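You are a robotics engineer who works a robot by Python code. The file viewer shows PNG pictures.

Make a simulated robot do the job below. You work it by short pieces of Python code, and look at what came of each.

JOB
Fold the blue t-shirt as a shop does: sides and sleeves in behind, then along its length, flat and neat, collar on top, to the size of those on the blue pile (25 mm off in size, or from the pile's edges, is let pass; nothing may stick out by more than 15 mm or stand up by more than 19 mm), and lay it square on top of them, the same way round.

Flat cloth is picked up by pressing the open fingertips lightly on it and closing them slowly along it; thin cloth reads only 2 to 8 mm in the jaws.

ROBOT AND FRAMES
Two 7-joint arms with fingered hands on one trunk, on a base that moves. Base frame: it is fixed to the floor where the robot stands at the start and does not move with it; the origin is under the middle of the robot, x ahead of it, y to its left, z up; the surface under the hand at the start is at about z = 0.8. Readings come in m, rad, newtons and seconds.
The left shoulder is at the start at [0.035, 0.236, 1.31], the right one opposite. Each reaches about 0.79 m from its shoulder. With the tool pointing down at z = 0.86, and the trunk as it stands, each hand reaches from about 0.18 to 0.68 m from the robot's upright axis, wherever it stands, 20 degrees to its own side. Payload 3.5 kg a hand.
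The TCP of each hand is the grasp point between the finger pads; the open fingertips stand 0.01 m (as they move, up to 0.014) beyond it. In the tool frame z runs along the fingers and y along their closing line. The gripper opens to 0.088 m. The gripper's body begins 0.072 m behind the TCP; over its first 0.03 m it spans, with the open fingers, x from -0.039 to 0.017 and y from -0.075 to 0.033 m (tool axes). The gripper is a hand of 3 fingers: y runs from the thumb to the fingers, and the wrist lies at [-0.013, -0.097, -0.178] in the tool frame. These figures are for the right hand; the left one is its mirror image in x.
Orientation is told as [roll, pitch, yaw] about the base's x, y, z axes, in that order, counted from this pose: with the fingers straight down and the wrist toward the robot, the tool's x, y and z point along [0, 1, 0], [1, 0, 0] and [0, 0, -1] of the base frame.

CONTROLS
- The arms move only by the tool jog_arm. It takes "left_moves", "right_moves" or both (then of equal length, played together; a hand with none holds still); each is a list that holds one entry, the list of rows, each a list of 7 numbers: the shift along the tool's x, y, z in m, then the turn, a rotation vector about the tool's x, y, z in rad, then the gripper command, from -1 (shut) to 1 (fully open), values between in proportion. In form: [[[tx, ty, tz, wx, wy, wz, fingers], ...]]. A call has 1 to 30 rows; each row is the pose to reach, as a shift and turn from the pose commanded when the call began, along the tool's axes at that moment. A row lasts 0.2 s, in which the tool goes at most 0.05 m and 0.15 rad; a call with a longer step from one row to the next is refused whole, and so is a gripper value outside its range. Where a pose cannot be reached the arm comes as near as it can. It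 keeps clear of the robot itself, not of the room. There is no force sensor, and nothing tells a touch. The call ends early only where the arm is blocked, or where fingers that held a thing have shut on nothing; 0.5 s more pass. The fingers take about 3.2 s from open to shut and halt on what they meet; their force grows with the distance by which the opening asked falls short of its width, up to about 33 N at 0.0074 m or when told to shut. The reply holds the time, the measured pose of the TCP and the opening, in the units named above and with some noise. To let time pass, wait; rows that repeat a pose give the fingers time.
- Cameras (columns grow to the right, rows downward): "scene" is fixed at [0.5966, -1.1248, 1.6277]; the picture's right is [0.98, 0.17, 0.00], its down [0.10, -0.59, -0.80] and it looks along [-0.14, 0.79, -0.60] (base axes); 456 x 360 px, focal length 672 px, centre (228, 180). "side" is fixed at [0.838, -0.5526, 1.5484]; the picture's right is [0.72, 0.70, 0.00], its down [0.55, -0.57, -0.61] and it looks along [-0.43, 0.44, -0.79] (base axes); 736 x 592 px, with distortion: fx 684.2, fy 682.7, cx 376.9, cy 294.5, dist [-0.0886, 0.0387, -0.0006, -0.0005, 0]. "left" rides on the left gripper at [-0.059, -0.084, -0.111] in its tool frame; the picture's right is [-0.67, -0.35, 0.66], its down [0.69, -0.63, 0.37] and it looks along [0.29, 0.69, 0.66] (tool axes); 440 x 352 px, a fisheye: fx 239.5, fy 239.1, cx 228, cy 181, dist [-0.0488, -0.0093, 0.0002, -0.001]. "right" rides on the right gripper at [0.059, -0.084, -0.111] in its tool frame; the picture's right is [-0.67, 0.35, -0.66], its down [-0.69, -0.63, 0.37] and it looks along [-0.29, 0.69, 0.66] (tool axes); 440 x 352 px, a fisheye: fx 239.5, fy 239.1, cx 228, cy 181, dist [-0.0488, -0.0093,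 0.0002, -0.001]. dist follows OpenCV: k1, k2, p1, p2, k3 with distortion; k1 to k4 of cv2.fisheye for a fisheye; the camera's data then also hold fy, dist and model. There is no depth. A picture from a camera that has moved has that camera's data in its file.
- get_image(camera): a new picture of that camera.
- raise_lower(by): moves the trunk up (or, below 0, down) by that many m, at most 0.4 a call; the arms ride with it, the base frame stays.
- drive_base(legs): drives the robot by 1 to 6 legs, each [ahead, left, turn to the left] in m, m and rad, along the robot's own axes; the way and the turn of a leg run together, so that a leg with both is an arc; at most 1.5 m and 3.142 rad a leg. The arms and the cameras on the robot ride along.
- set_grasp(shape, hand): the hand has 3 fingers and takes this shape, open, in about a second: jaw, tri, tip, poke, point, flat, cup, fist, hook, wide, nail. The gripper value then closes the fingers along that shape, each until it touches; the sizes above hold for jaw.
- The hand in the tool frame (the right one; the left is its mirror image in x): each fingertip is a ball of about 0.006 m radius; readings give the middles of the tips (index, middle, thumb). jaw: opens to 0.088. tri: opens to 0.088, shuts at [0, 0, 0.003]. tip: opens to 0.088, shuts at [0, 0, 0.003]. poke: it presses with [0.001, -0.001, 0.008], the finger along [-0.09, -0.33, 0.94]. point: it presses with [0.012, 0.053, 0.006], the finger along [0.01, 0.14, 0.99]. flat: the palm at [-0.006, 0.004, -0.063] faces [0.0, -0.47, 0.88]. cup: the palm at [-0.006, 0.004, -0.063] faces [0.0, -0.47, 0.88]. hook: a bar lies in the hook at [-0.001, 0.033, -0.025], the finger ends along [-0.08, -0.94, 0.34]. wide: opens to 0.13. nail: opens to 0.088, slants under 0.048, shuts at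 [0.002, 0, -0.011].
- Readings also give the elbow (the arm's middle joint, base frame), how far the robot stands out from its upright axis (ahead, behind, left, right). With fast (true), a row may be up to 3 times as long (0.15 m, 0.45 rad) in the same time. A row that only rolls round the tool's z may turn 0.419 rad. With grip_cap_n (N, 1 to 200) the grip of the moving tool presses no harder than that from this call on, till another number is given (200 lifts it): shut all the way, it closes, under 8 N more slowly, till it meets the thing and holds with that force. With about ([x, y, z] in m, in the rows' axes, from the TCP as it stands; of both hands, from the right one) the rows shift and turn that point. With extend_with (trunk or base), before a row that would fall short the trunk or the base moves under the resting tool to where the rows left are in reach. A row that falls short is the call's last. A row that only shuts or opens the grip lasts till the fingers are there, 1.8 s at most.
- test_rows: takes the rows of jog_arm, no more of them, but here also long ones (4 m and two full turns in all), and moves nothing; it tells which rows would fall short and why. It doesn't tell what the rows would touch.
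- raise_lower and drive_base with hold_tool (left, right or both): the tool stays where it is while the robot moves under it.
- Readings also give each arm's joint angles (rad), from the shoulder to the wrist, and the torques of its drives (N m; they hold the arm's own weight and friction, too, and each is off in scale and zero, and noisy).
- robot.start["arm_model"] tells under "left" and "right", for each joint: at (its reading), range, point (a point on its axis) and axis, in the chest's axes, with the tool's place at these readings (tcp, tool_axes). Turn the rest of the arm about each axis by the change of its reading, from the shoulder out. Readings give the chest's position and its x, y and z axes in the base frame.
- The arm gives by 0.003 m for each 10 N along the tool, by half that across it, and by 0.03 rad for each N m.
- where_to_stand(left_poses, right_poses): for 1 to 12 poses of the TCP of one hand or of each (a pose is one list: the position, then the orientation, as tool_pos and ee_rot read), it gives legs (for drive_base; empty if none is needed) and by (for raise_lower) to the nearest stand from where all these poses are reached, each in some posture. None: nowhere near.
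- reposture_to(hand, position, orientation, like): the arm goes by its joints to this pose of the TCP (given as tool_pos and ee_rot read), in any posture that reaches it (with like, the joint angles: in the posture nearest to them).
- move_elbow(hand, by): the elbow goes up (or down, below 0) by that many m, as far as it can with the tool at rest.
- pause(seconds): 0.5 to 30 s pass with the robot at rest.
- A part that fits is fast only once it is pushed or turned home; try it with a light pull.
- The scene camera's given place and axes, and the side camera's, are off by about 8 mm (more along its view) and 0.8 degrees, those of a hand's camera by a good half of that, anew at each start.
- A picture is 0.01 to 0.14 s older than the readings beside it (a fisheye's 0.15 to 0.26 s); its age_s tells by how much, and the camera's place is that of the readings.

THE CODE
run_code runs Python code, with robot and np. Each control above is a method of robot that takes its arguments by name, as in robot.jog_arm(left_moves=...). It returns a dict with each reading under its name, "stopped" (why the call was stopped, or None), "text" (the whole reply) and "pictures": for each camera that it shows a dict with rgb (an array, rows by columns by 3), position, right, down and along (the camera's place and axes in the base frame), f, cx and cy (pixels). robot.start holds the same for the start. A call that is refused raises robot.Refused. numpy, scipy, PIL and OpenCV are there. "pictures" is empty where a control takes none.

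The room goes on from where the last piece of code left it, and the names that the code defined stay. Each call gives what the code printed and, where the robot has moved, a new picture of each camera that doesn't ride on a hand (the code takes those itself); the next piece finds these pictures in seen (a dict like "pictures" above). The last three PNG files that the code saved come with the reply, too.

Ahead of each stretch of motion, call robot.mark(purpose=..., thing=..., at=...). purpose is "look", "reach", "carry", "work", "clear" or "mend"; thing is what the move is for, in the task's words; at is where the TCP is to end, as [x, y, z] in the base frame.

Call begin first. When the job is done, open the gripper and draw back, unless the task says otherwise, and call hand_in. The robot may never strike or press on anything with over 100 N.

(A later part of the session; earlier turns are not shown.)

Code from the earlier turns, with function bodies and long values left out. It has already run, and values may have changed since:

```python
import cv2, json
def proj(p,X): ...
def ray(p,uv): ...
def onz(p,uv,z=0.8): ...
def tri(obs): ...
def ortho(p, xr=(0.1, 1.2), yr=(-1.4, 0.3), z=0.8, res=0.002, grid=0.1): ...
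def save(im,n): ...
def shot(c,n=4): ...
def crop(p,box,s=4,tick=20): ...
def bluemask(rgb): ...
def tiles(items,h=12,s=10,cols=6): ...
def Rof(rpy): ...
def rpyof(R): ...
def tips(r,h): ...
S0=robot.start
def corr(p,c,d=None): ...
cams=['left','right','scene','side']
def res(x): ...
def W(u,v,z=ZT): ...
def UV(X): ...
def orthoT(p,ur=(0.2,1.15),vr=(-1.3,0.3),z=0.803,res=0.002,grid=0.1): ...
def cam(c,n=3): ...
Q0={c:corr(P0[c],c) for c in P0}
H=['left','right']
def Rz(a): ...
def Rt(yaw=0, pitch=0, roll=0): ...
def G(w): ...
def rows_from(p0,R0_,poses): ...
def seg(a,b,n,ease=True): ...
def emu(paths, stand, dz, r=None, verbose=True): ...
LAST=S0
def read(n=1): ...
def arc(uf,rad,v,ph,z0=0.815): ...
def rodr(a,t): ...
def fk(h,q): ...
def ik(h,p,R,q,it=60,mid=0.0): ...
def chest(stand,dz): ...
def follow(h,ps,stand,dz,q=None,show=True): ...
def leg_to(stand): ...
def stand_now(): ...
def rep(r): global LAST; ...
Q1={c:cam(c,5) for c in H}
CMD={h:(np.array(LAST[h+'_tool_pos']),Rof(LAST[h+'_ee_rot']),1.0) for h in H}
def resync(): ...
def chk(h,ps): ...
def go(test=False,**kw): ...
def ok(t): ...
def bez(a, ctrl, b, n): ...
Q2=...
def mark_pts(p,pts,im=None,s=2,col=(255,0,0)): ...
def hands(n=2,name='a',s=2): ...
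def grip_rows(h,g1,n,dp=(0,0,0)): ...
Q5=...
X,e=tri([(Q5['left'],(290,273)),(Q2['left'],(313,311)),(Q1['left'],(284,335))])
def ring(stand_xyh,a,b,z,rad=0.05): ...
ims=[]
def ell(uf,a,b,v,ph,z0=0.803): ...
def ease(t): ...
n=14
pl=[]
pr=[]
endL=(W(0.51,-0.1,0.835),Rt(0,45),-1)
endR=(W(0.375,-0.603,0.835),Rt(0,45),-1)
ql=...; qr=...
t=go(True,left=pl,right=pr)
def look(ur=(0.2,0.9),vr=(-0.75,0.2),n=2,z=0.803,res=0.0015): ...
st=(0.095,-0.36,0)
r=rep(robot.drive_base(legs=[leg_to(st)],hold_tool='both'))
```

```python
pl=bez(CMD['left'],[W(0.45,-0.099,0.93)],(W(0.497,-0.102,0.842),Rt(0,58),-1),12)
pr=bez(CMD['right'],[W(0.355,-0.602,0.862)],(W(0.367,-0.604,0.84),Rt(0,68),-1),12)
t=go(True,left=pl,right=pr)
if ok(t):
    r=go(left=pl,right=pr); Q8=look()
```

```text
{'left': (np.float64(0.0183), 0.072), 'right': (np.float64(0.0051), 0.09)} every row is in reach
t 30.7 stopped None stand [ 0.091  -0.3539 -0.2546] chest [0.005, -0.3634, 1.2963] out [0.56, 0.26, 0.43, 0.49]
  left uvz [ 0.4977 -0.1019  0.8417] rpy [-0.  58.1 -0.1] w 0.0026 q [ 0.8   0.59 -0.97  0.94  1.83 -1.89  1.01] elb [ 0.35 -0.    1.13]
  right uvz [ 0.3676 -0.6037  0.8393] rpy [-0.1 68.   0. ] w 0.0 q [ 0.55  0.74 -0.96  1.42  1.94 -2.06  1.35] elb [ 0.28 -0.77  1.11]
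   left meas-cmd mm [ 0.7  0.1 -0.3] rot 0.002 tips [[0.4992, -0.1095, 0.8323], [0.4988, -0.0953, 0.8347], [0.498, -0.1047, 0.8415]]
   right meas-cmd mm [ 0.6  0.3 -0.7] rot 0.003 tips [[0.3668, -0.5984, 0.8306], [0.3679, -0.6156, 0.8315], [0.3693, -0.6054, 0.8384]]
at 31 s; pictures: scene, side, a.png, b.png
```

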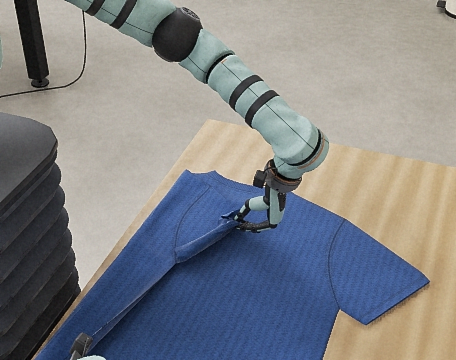

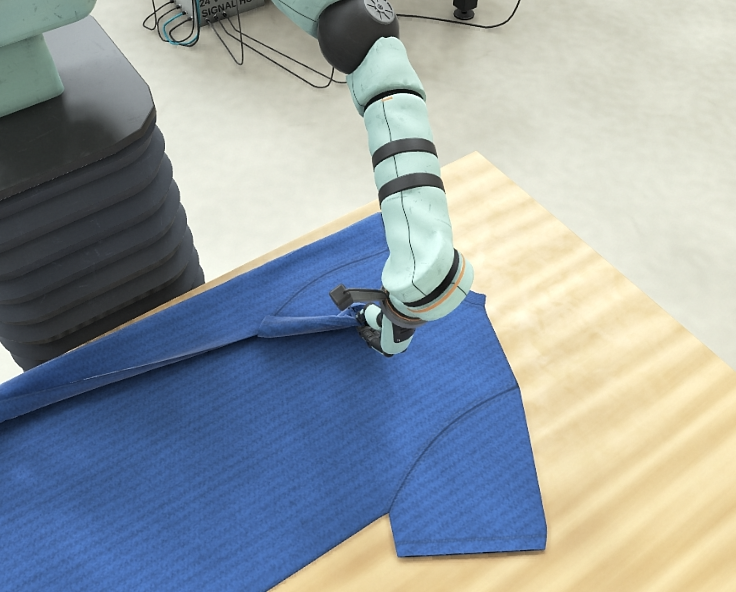

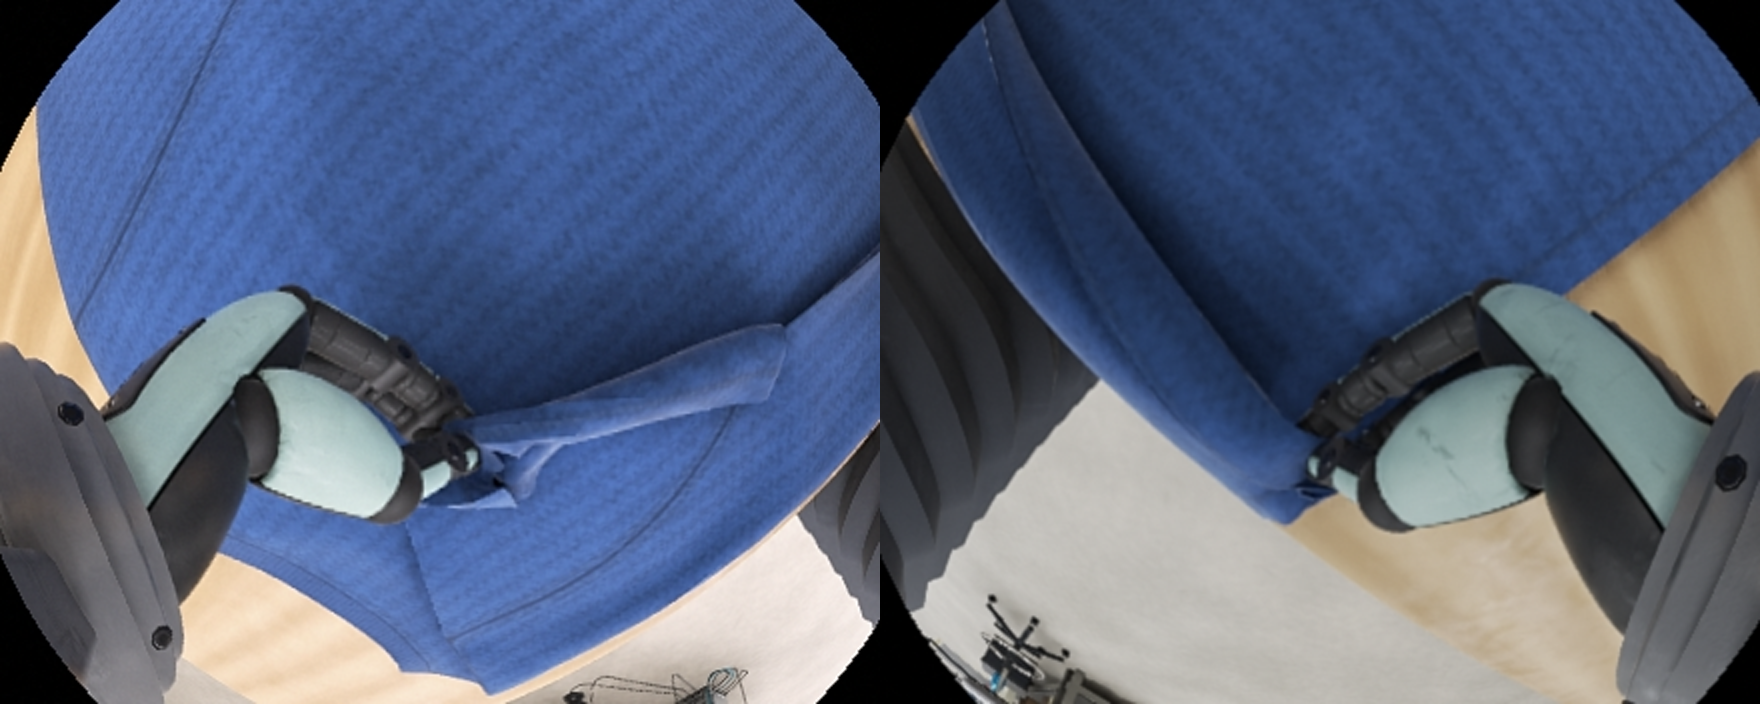

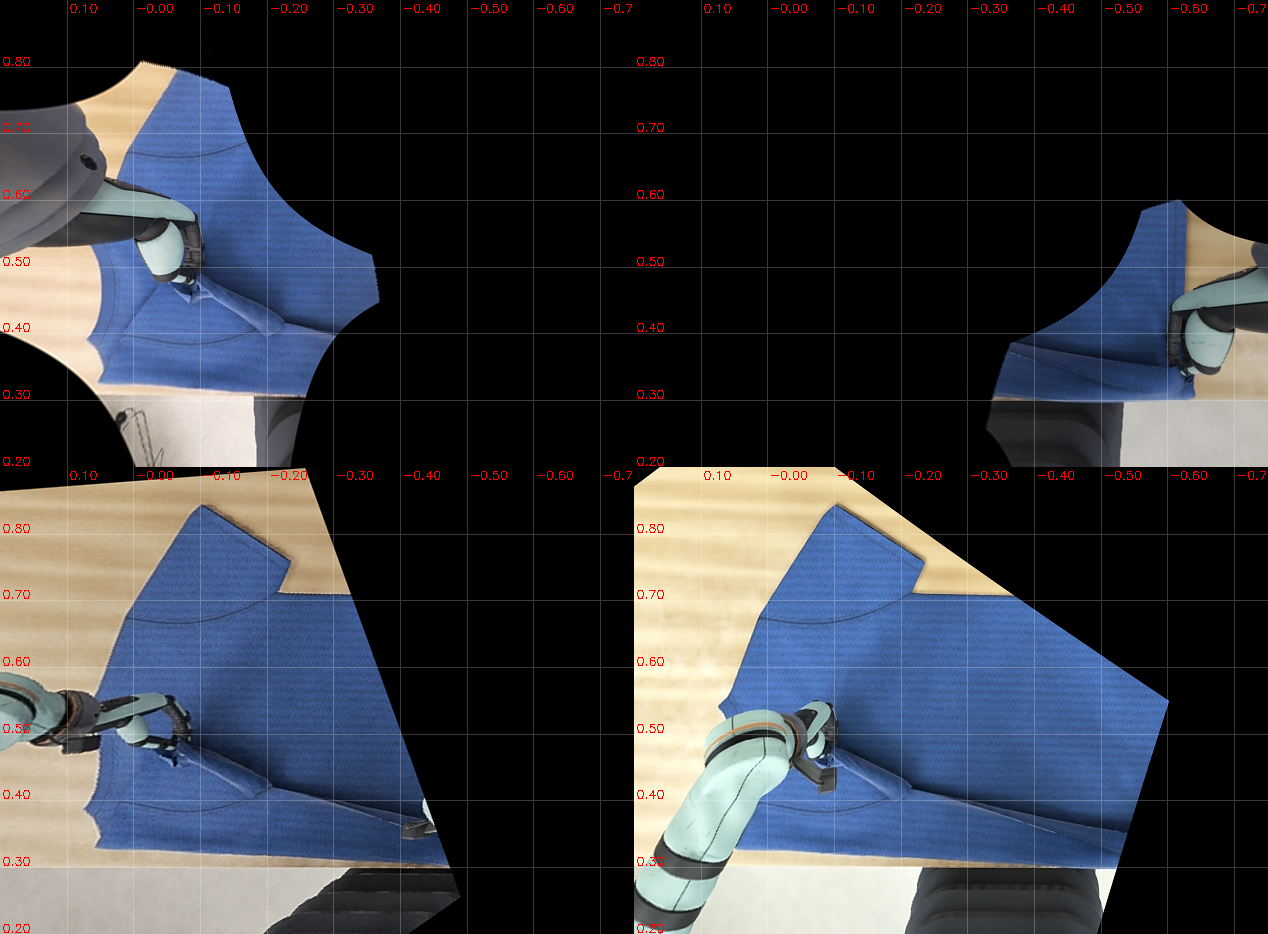

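```python
pl=seg(CMD['left'],(W(0.503,-0.101,0.842),Rt(0,60),-1),5)
pr=seg(CMD['right'],(W(0.393,-0.605,0.841),Rt(0,78),-1),5)
t=go(True,left=pl,right=pr)
if ok(t):
    r=go(left=pl,right=pr); Q9=look()
```

```text
{'left': (np.float64(0.0015), 0.009), 'right': (np.float64(0.0065), 0.043)} every row is in reach
t 32.3 stopped None stand [ 0.091  -0.3539 -0.2546] chest [0.0055, -0.3633, 1.2963] out [0.58, 0.26, 0.41, 0.44]
  left uvz [ 0.5034 -0.1016  0.8417] rpy [-0.3 59.7 -0.1] w 0.0026 q [ 0.83  0.55 -0.97  0.84  1.85 -1.91  0.97] elb [ 0.35 -0.01  1.13]
  right uvz [ 0.3941 -0.6043  0.8403] rpy [ 0.5 78.   0.3] w 0.0 q [ 0.69  0.6  -1.02  1.06  2.13 -2.21  1.27] elb [ 0.31 -0.72  1.11]
   left meas-cmd mm [ 0.4 -0.6 -0.3] rot 0.006 tips [[0.5046, -0.1092, 0.8323], [0.5042, -0.095, 0.8347], [0.5036, -0.1044, 0.8415]]
   right meas-cmd mm [ 1.1  0.7 -0.7] rot 0.004 tips [[0.3919, -0.5988, 0.8318], [0.3925, -0.6165, 0.8338], [0.3955, -0.6055, 0.8385]]
at 32 s; pictures: scene, side, a.png, b.png
```

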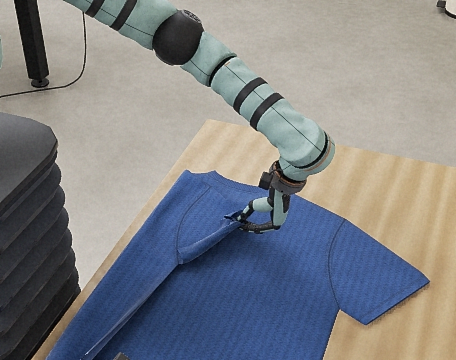

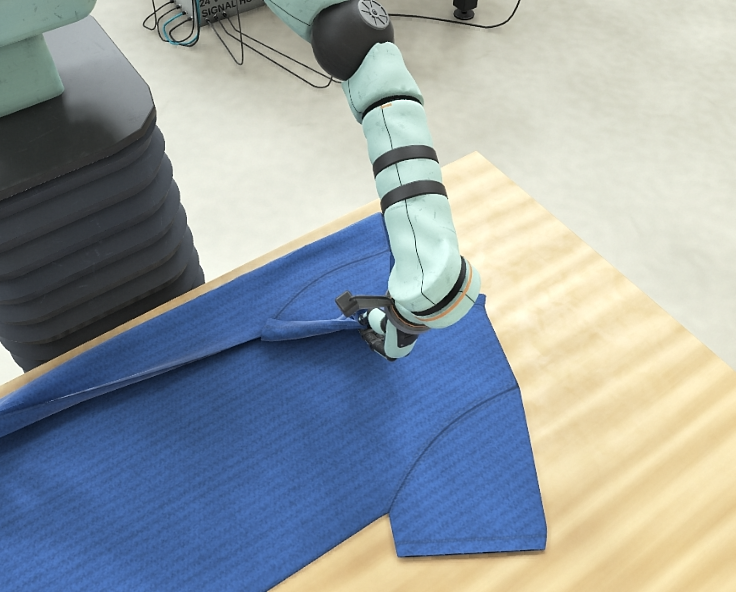

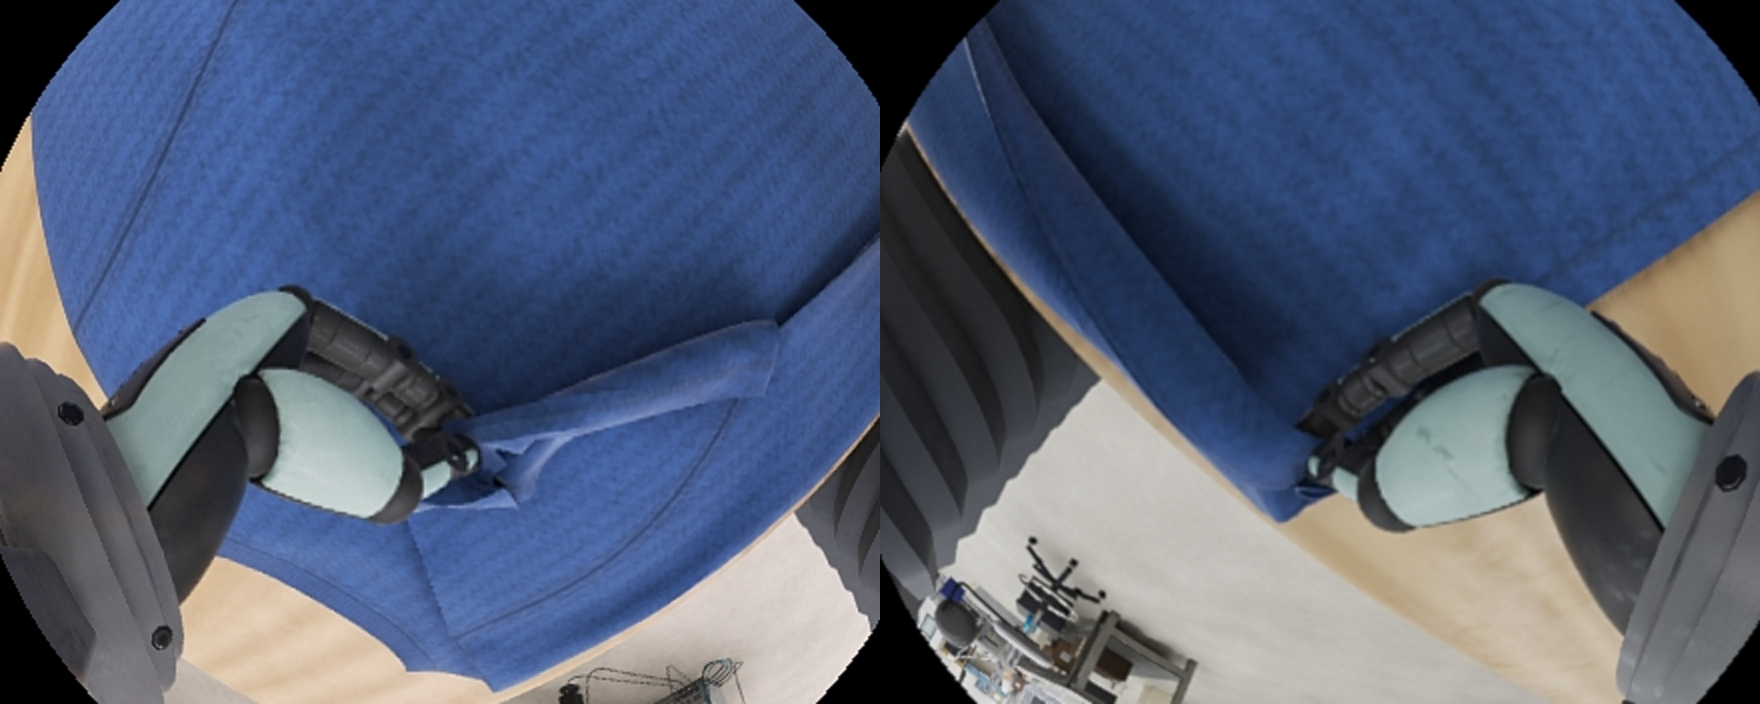

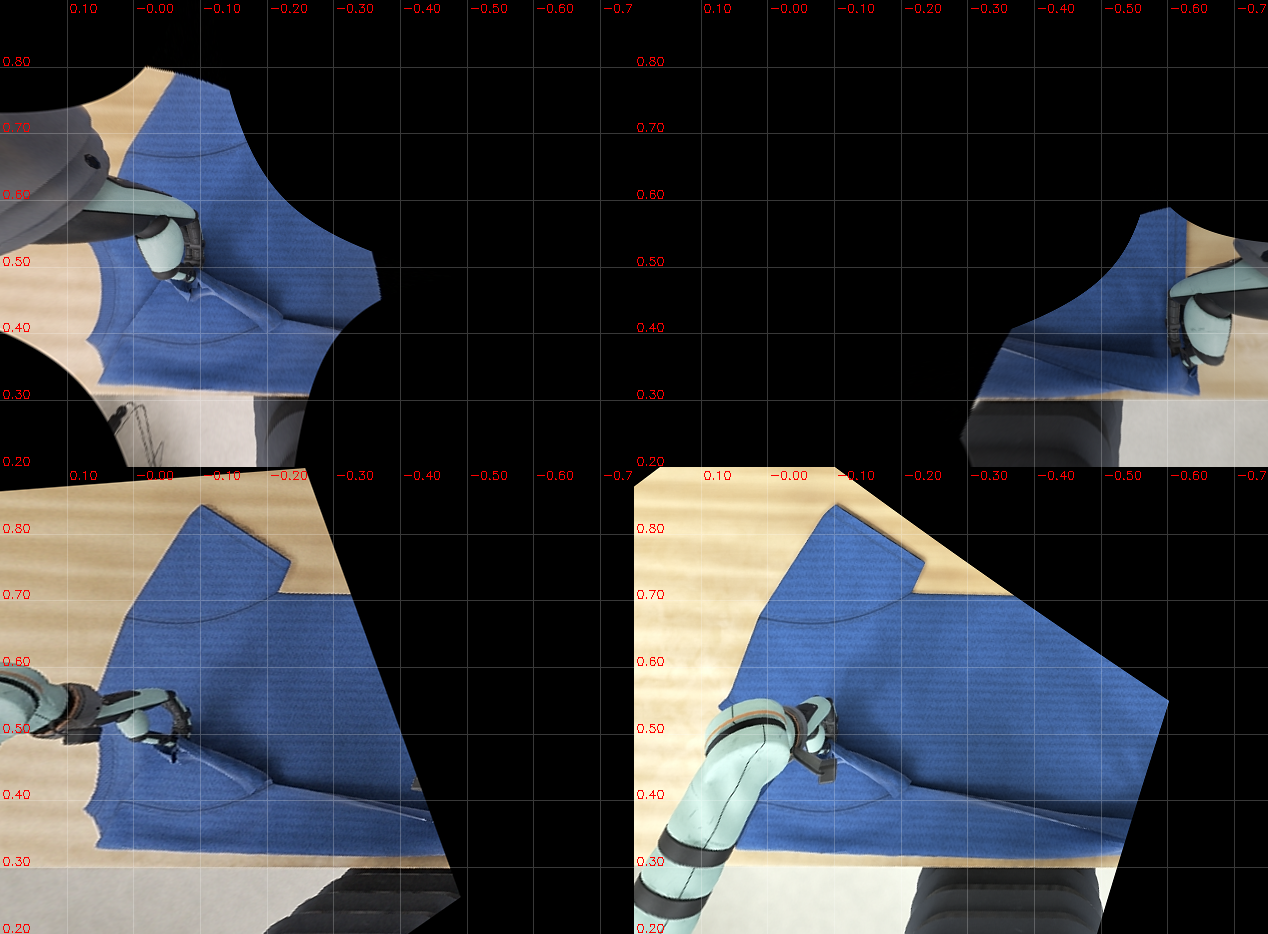

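```python
robot.mark(purpose='clear',thing='blue t-shirt: let go of the near side',at=W(0.53,-0.101,0.848).tolist())
a=(W(0.503,-0.101,0.845),Rt(0,60),G(0.022)); b=(W(0.393,-0.605,0.843),Rt(0,78),G(0.022))
pl=seg(CMD['left'],a,5,False)+seg(a,(W(0.525,-0.101,0.848),Rt(0,54),G(0.04)),5,False)
pr=seg(CMD['right'],b,5,False)+seg(b,(W(0.418,-0.605,0.846),Rt(0,74),G(0.04)),5,False)
t=go(True,left=pl,right=pr)
if ok(t):
    r=go(left=pl,right=pr); Q10=look()
```

```text
{'left': (np.float64(0.0044), 0.021), 'right': (np.float64(0.005), 0.014)} every row is in reach
t 36.0 stopped None stand [ 0.091  -0.3539 -0.2546] chest [0.0054, -0.3633, 1.2963] out [0.58, 0.26, 0.42, 0.44]
  left uvz [ 0.5255 -0.1008  0.8477] rpy [ 0.3 54.1  0.2] w 0.0386 q [ 0.84  0.57 -0.96  0.88  1.78 -1.83  0.96] elb [ 0.35 -0.01  1.14]
  right uvz [ 0.4193 -0.6042  0.8457] rpy [ 0.3 74.   0.4] w 0.0412 q [ 0.72  0.6  -1.    1.03  2.08 -2.18  1.23] elb [ 0.32 -0.72  1.11]
   left meas-cmd mm [ 0.5  0.2 -0.3] rot 0.003 tips [[0.5376, -0.1052, 0.8261], [0.538, -0.0904, 0.8242], [0.5084, -0.101, 0.8669]]
   right meas-cmd mm [ 1.3  0.8 -0.3] rot 0.003 tips [[0.4236, -0.599, 0.8195], [0.4248, -0.6133, 0.8172], [0.4103, -0.6037, 0.87]]
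at 36 s; pictures: scene, side, a.png, b.png
```

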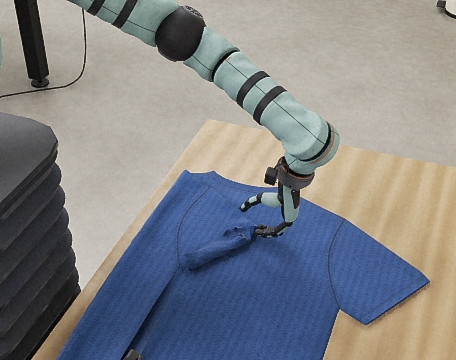

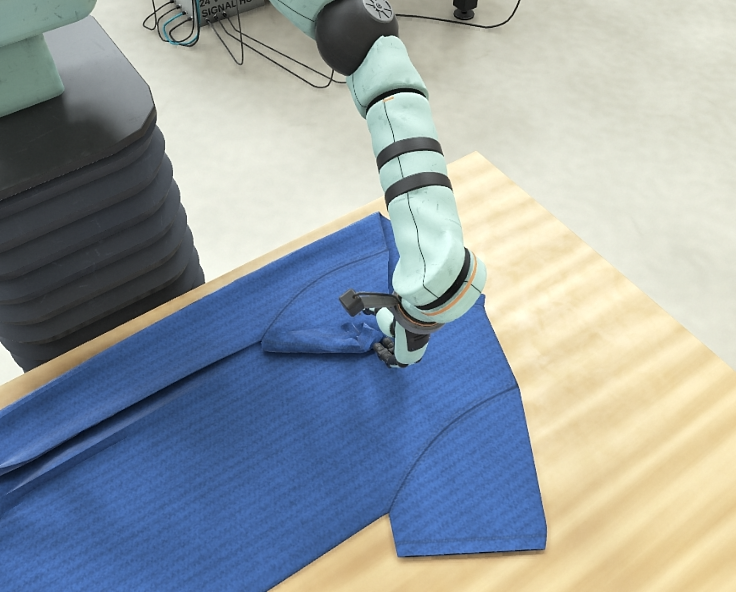

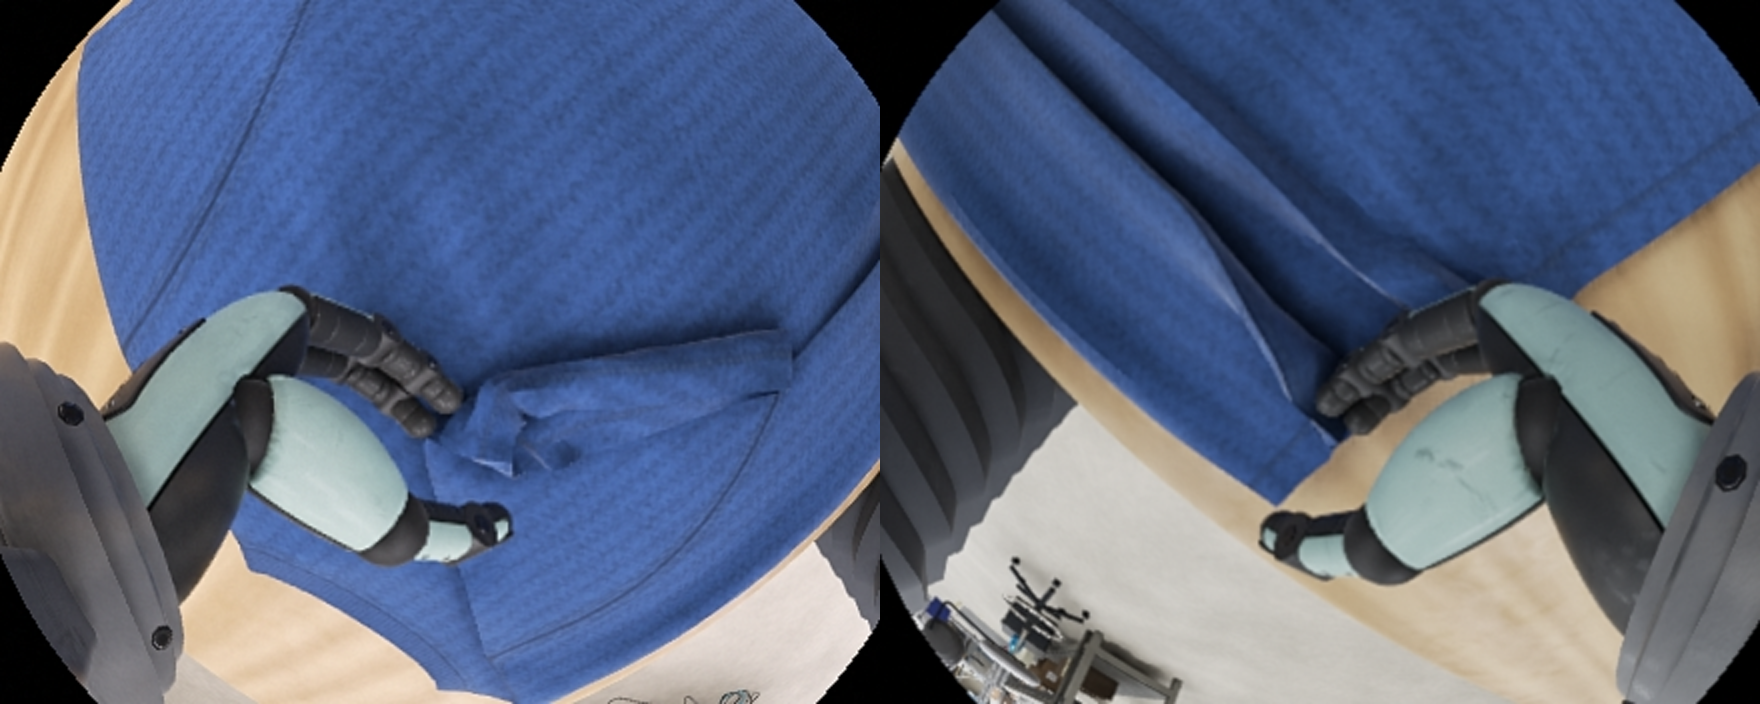

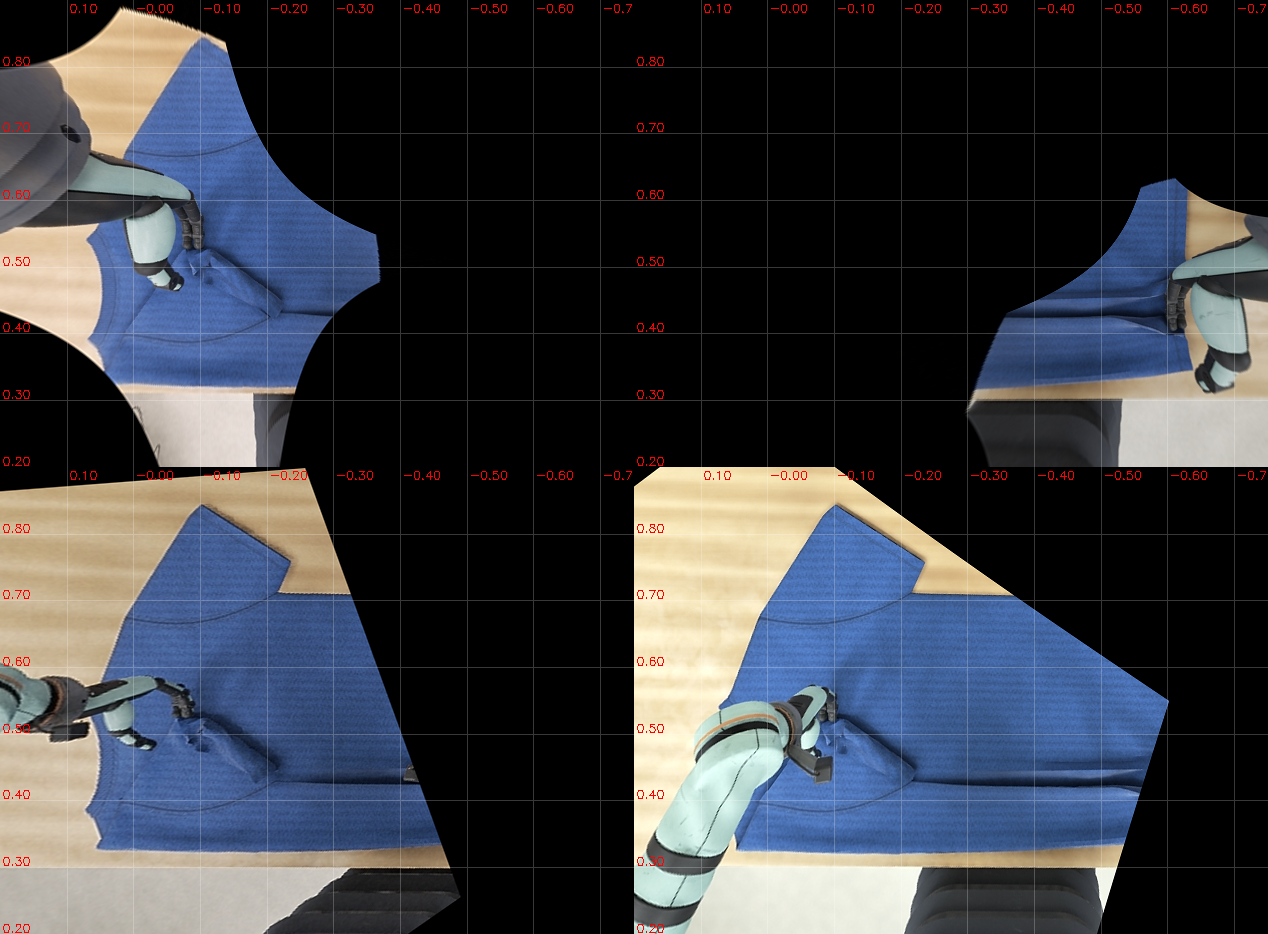

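```python
Qa={c:cam(c,6) for c in cams}
def enh(im,g=1.0):
    f=im.astype(float); L=f[...,2]; lo,hi=np.percentile(L,2),np.percentile(L,98)
    return np.clip((f-lo*0.6)*(255/(hi-lo*0.6)),0,255).astype(np.uint8)
save(np.hstack([enh(crop(Qa['left'],(190,140,420,290),4)),enh(crop(Qa['right'],(100,110,330,260),4))]),'a')
save(np.hstack([enh(crop(Qa['side'],(230,260,440,400),4)),enh(crop(Qa['scene'],(140,180,320,320),4))]),'b')
print(LAST['right_joint torques'],LAST['right_fingertips'])
```

```text
[11.91, 4.49, 3.72, 2.07, 0.05, -0.1, 0.06] [[0.0052, 0.0264, 0.0031], [-0.0091, 0.0289, 0.0026], [0.0006, -0.0258, 0.0019]]
at 36 s; pictures: a.png, b.png
```

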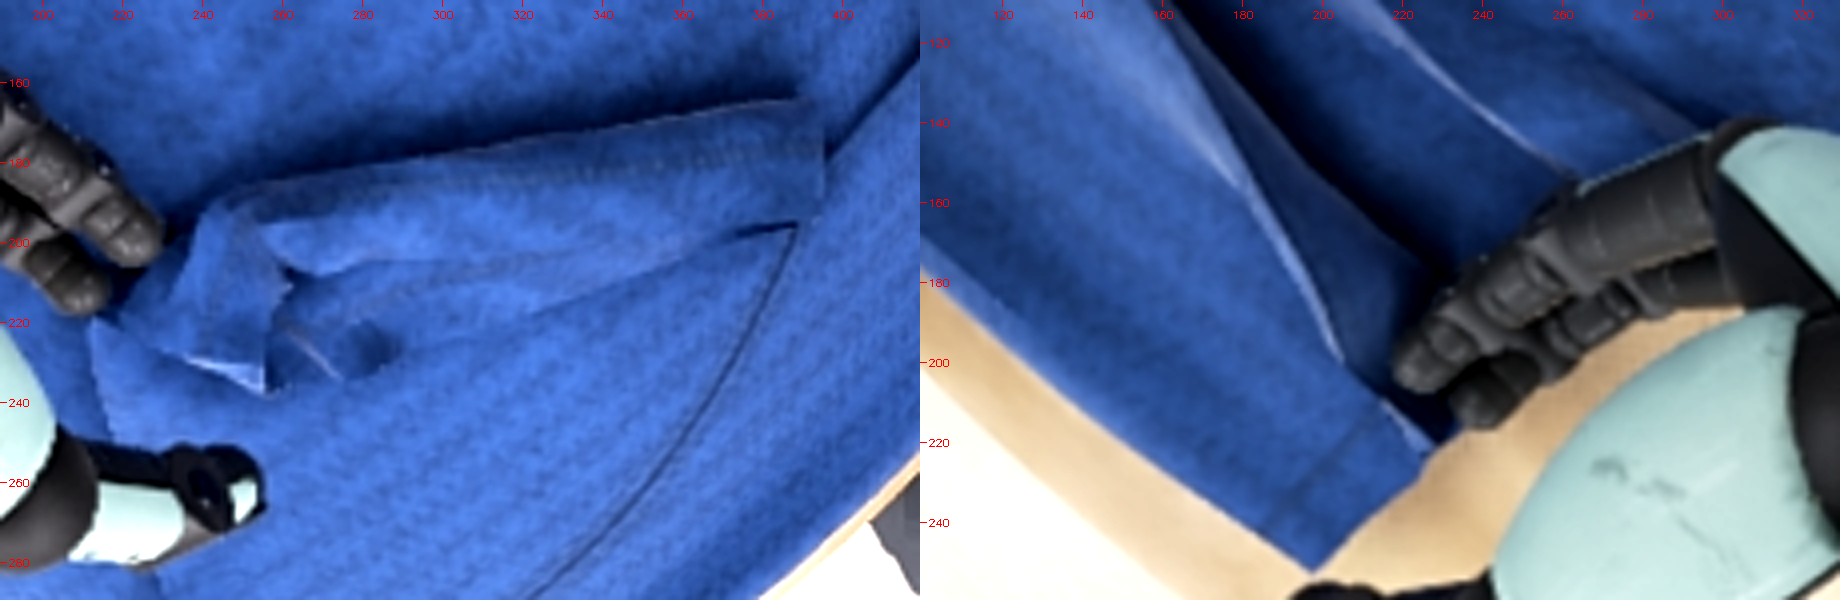

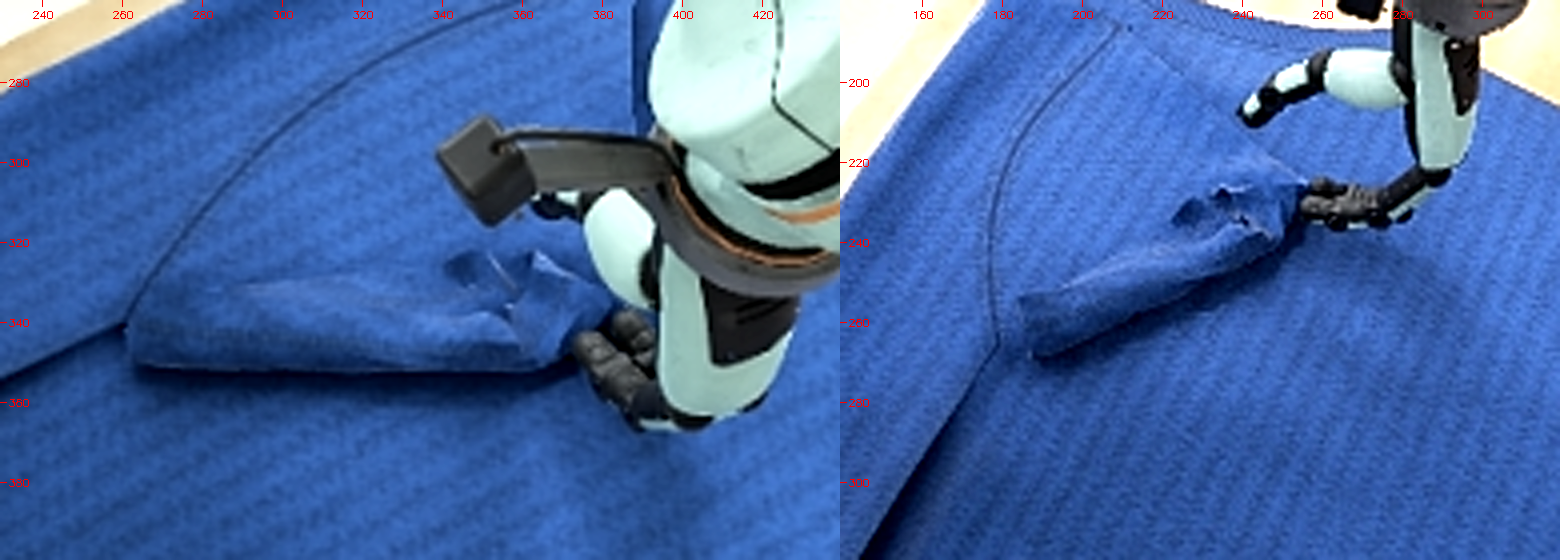

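```python
for nm,o in {'tip':[('left',(255,237)),('side',(363,322)),('scene',(234,225.5))],
          'tip2':[('left',(275,235)),('side',(349,321.5)),('scene',(228,228))],
          'cuffcorner':[('left',(395,194)),('scene',(184,253))],
          'rollend':[('left',(392,164)),('side',(263,350)),('scene',(187,268))],
          'pit':[('left',(396,181)),('side',(260,341)),('scene',(179,264))],
          'sh':[('left',(212,219)),('scene',(255,224))]}.items():
    X,e=tri([(Qa[c],uv) for c,uv in o]); print(nm,UV(X).round(4),e)
def sweep(Q,cs,ur,vr,zs,res=0.0006):
    return np.vstack([np.hstack([enh(orthoT(Q[c],ur,vr,z,res,0.05)) for c in cs]) for z in zs])
save(sweep(Qa,['left','side','scene'],(0.38,0.58),(-0.26,-0.02),[0.81,0.825],0.0005),'a')
```

```text
tip [ 0.4917 -0.0953  0.8168] [array([2.4, 2.7]), array([0.3, 0.5]), array([1.1, 0.6])]
tip2 [ 0.4844 -0.1109  0.822 ] [array([3.1, 1.6]), array([1.3, 0.6]), array([0.5, 0.3])]
cuffcorner [ 0.4374 -0.2049  0.8263] [array([0.9, 1.8]), array([0.6, 0.8])]
rollend [ 0.4498 -0.2223  0.8104] [array([1.4, 1.8]), array([ 0.3, -0. ]), array([0.7, 0.8])]
pit [ 0.4331 -0.2175  0.8089] [array([1.2, 1.2]), array([ 0.3, -1. ]), array([0.9, 1.3])]
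sh [ 0.5301 -0.0887  0.8272] [array([2.7, 1.9]), array([1.3, 0.3])]
at 36 s; pictures: a.png
```

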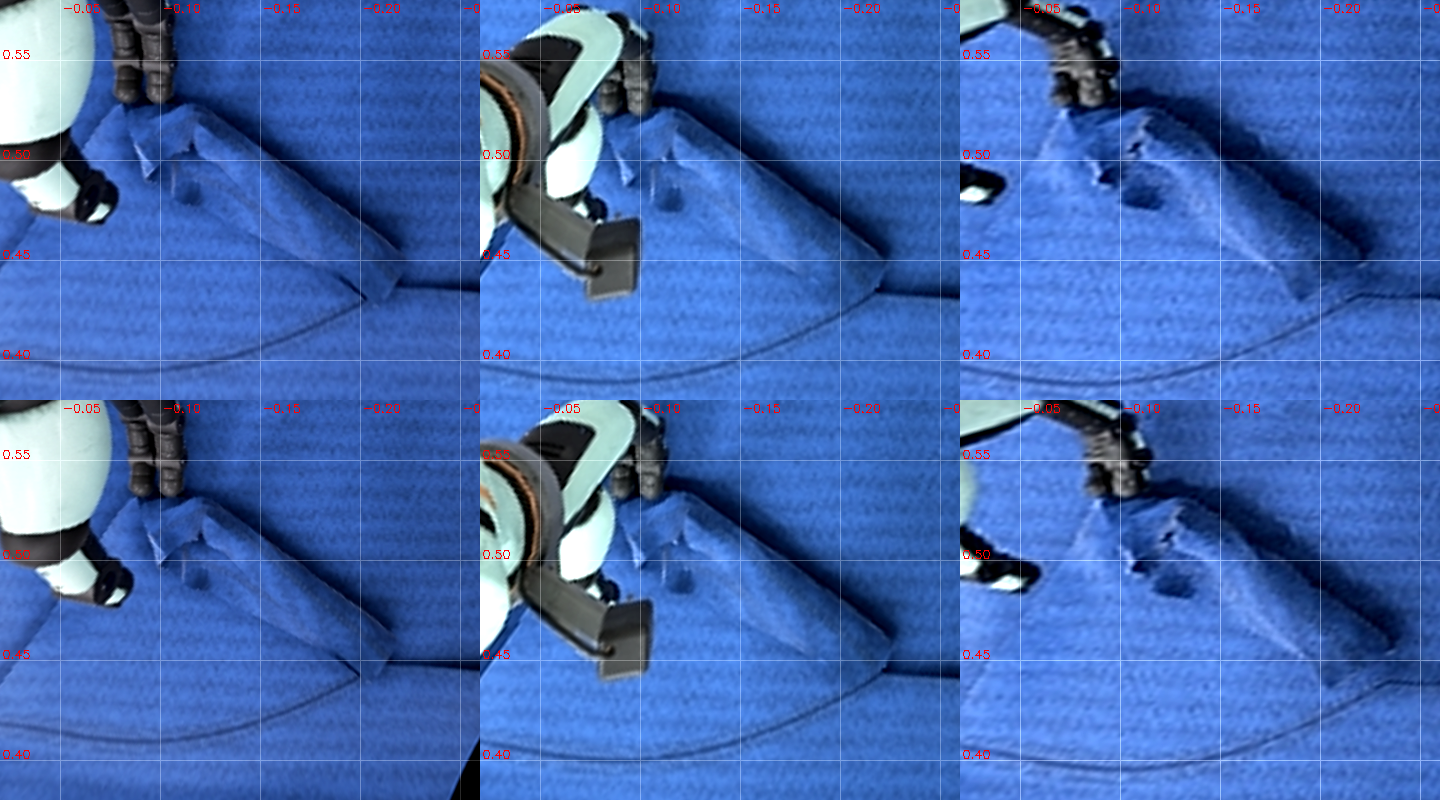

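```python
robot.mark(purpose='mend',thing='blue t-shirt: smooth the ridge at the hem and the rolled cuff',at=W(0.455,-0.095,0.821).tolist())
pl=bez(CMD['left'],[W(0.55,-0.101,0.885),W(0.455,-0.095,0.89)],(W(0.452,-0.094,0.8215),Rt(0,12),G(0.004)),12)
pr=seg(CMD['right'],(W(0.395,-0.605,0.846),Rt(0,74),G(0.04)),8); pr+=pr[-1:]*4
t=go(True,left=pl,right=pr)
if ok(t):
    r=go(left=pl,right=pr); Q11=look()
```

```text
{'left': (np.float64(0.0132), 0.076), 'right': (np.float64(0.0035), 0.0)} every row is in reach
t 38.9 stopped None stand [ 0.091  -0.3539 -0.2546] chest [0.0041, -0.3629, 1.2965] out [0.5, 0.26, 0.54, 0.45]
  left uvz [ 0.4521 -0.0943  0.8214] rpy [-0.  11.9  0. ] w 0.0064 q [ 0.28  0.94 -0.88  1.87  0.74 -1.22  1.35] elb [0.2  0.11 1.11]
  right uvz [ 0.3959 -0.6041  0.8457] rpy [ 0.4 74.   0.5] w 0.04 q [ 0.66  0.64 -0.98  1.17  2.07 -2.18  1.3 ] elb [ 0.31 -0.74  1.11]
   left meas-cmd mm [ 0.1 -0.3 -0.1] rot 0.002 tips [[0.4562, -0.0983, 0.818], [0.4567, -0.0851, 0.8191], [0.4504, -0.0949, 0.8218]]
   right meas-cmd mm [ 0.9  0.9 -0.3] rot 0.003 tips [[0.4001, -0.5989, 0.8195], [0.4008, -0.6128, 0.8198], [0.3869, -0.6036, 0.87]]
at 39 s; pictures: scene, side, a.png, b.png
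```

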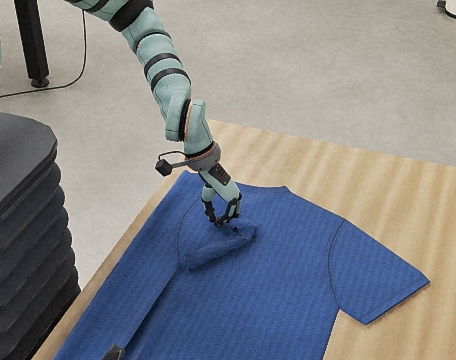

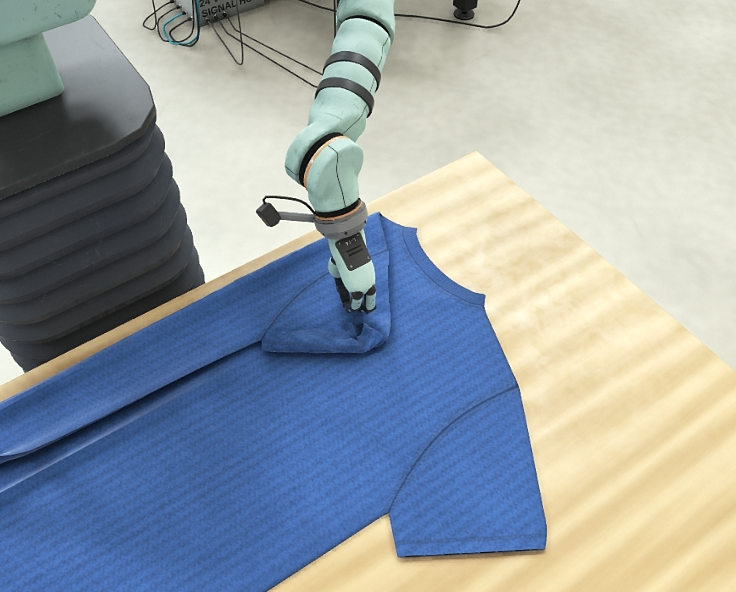

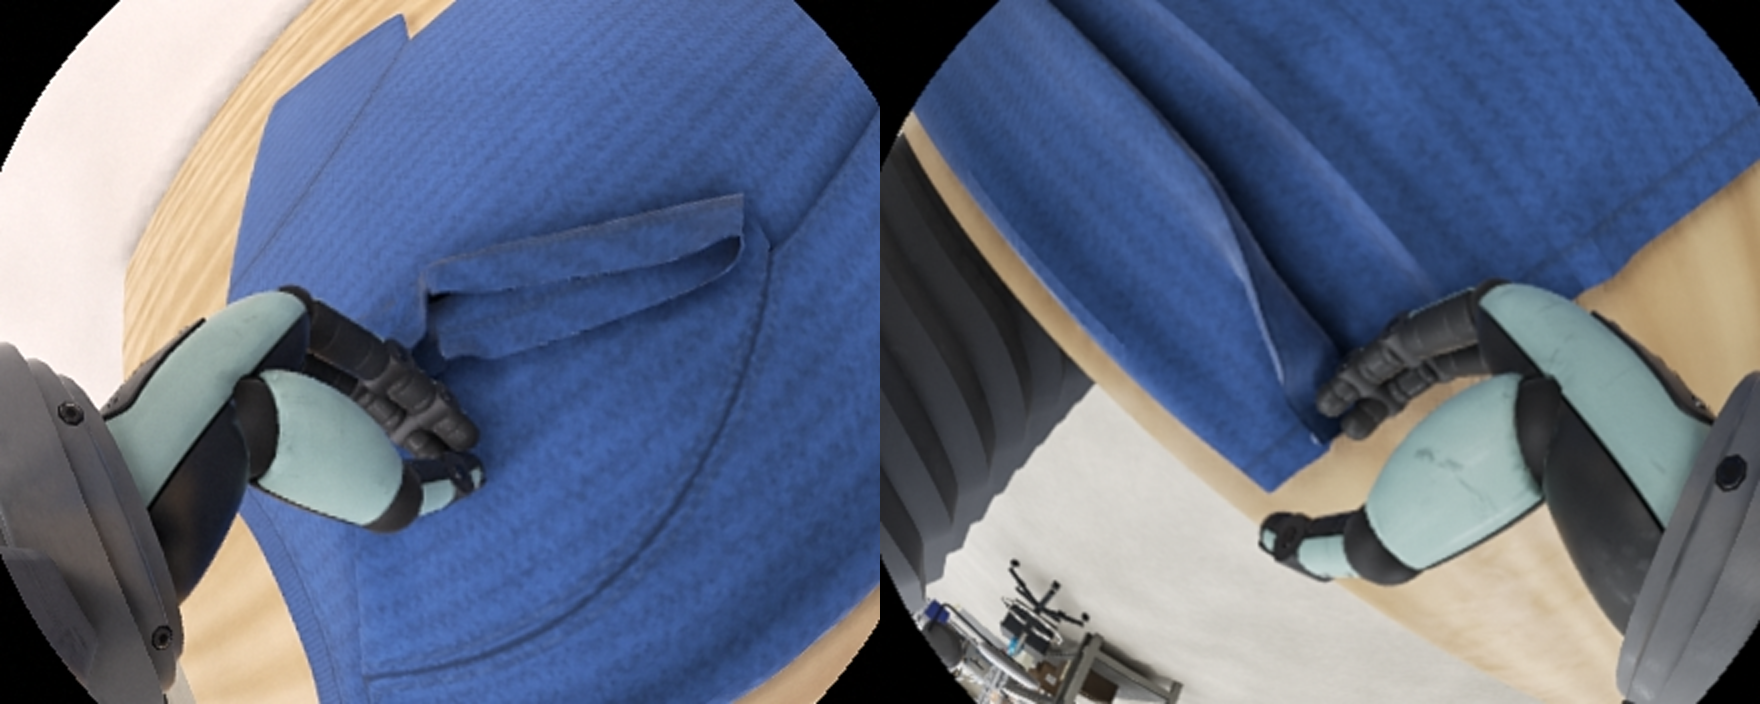

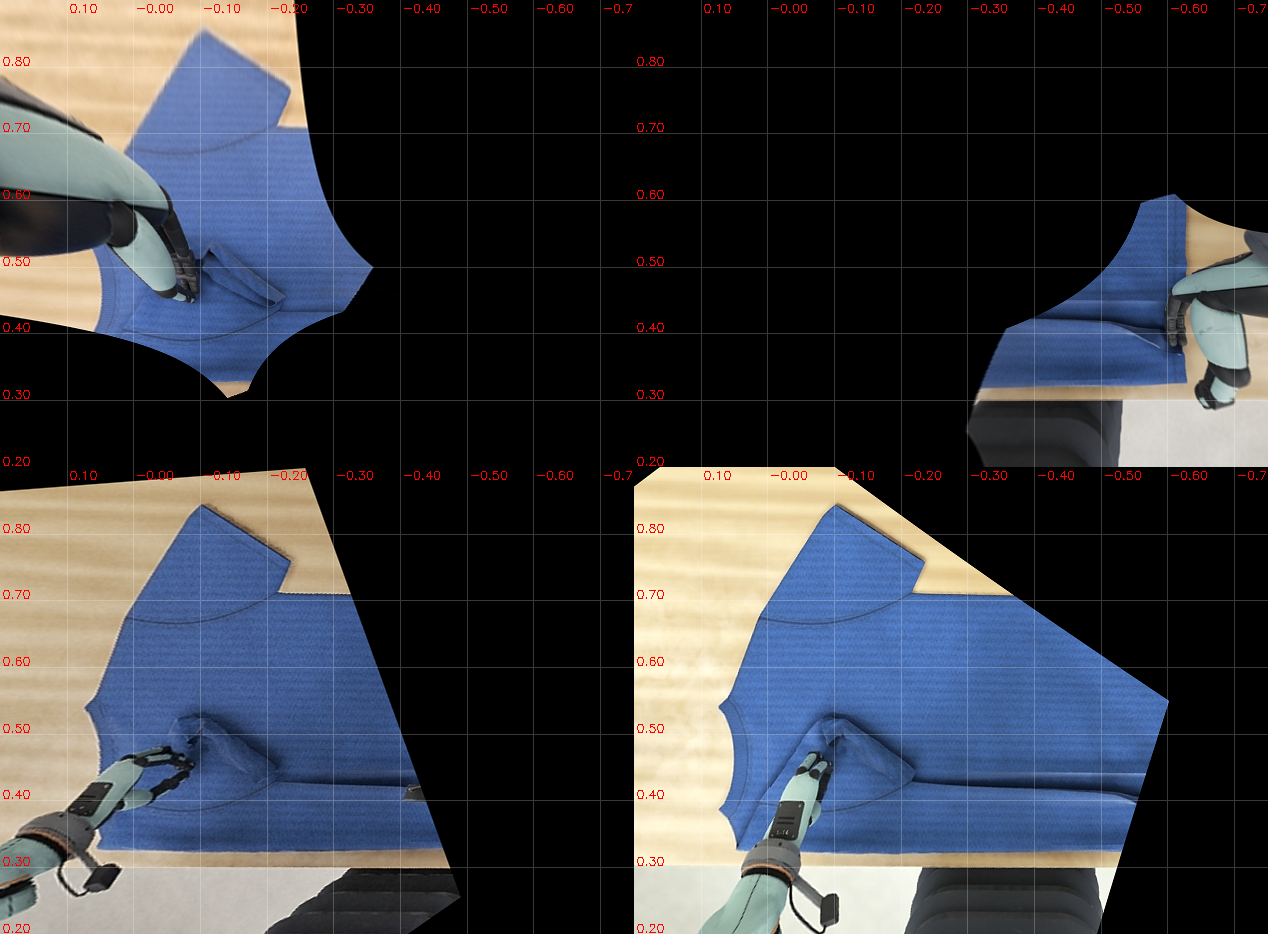

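```python
a=(W(0.468,-0.106,0.8195),Rt(-15,-8),G(0.004)); b=(W(0.555,-0.128,0.8195),Rt(-15,-15),G(0.004))
pl=seg(CMD['left'],a,4,False)+seg(a,b,10,False)
c=(W(0.386,-0.605,0.846),Rt(0,74),G(0.04))
pr=seg(CMD['right'],c,4)+bez(c,[W(0.387,-0.605,0.866)],(W(0.45,-0.605,0.885),Rt(0,45),G(0.04)),10)
t=go(True,left=pl,right=pr)
if ok(t):
    r=go(left=pl,right=pr); Q12=look()
```

```text
{'left': (np.float64(0.009), 0.109), 'right': (np.float64(0.0097), 0.063)} every row is in reach
t 42.2 stopped None stand [ 0.091  -0.3539 -0.2546] chest [0.0044, -0.3633, 1.2965] out [0.5, 0.26, 0.51, 0.5]
  left uvz [ 0.5554 -0.1278  0.8195] rpy [ -0.1 -14.9 -15.3] w 0.0046 q [ 0.28  0.78 -0.84  1.6   0.13 -0.57  1.13] elb [0.21 0.08 1.08]
  right uvz [ 0.4515 -0.6047  0.884 ] rpy [-0.1 44.9  0. ] w 0.04 q [ 0.58  0.82 -0.82  1.62  1.67 -1.9   1.33] elb [ 0.28 -0.79  1.13]
   left meas-cmd mm [0.4 0.2 0. ] rot 0.006 tips [[0.5623, -0.1345, 0.8191], [0.5664, -0.1213, 0.8188], [0.5487, -0.1254, 0.8158]]
   right meas-cmd mm [ 1.5  0.3 -1. ] rot 0.003 tips [[0.468, -0.5995, 0.8632], [0.4685, -0.6147, 0.8637], [0.4319, -0.6041, 0.9009]]
at 42 s; pictures: scene, side, a.png, b.png
```

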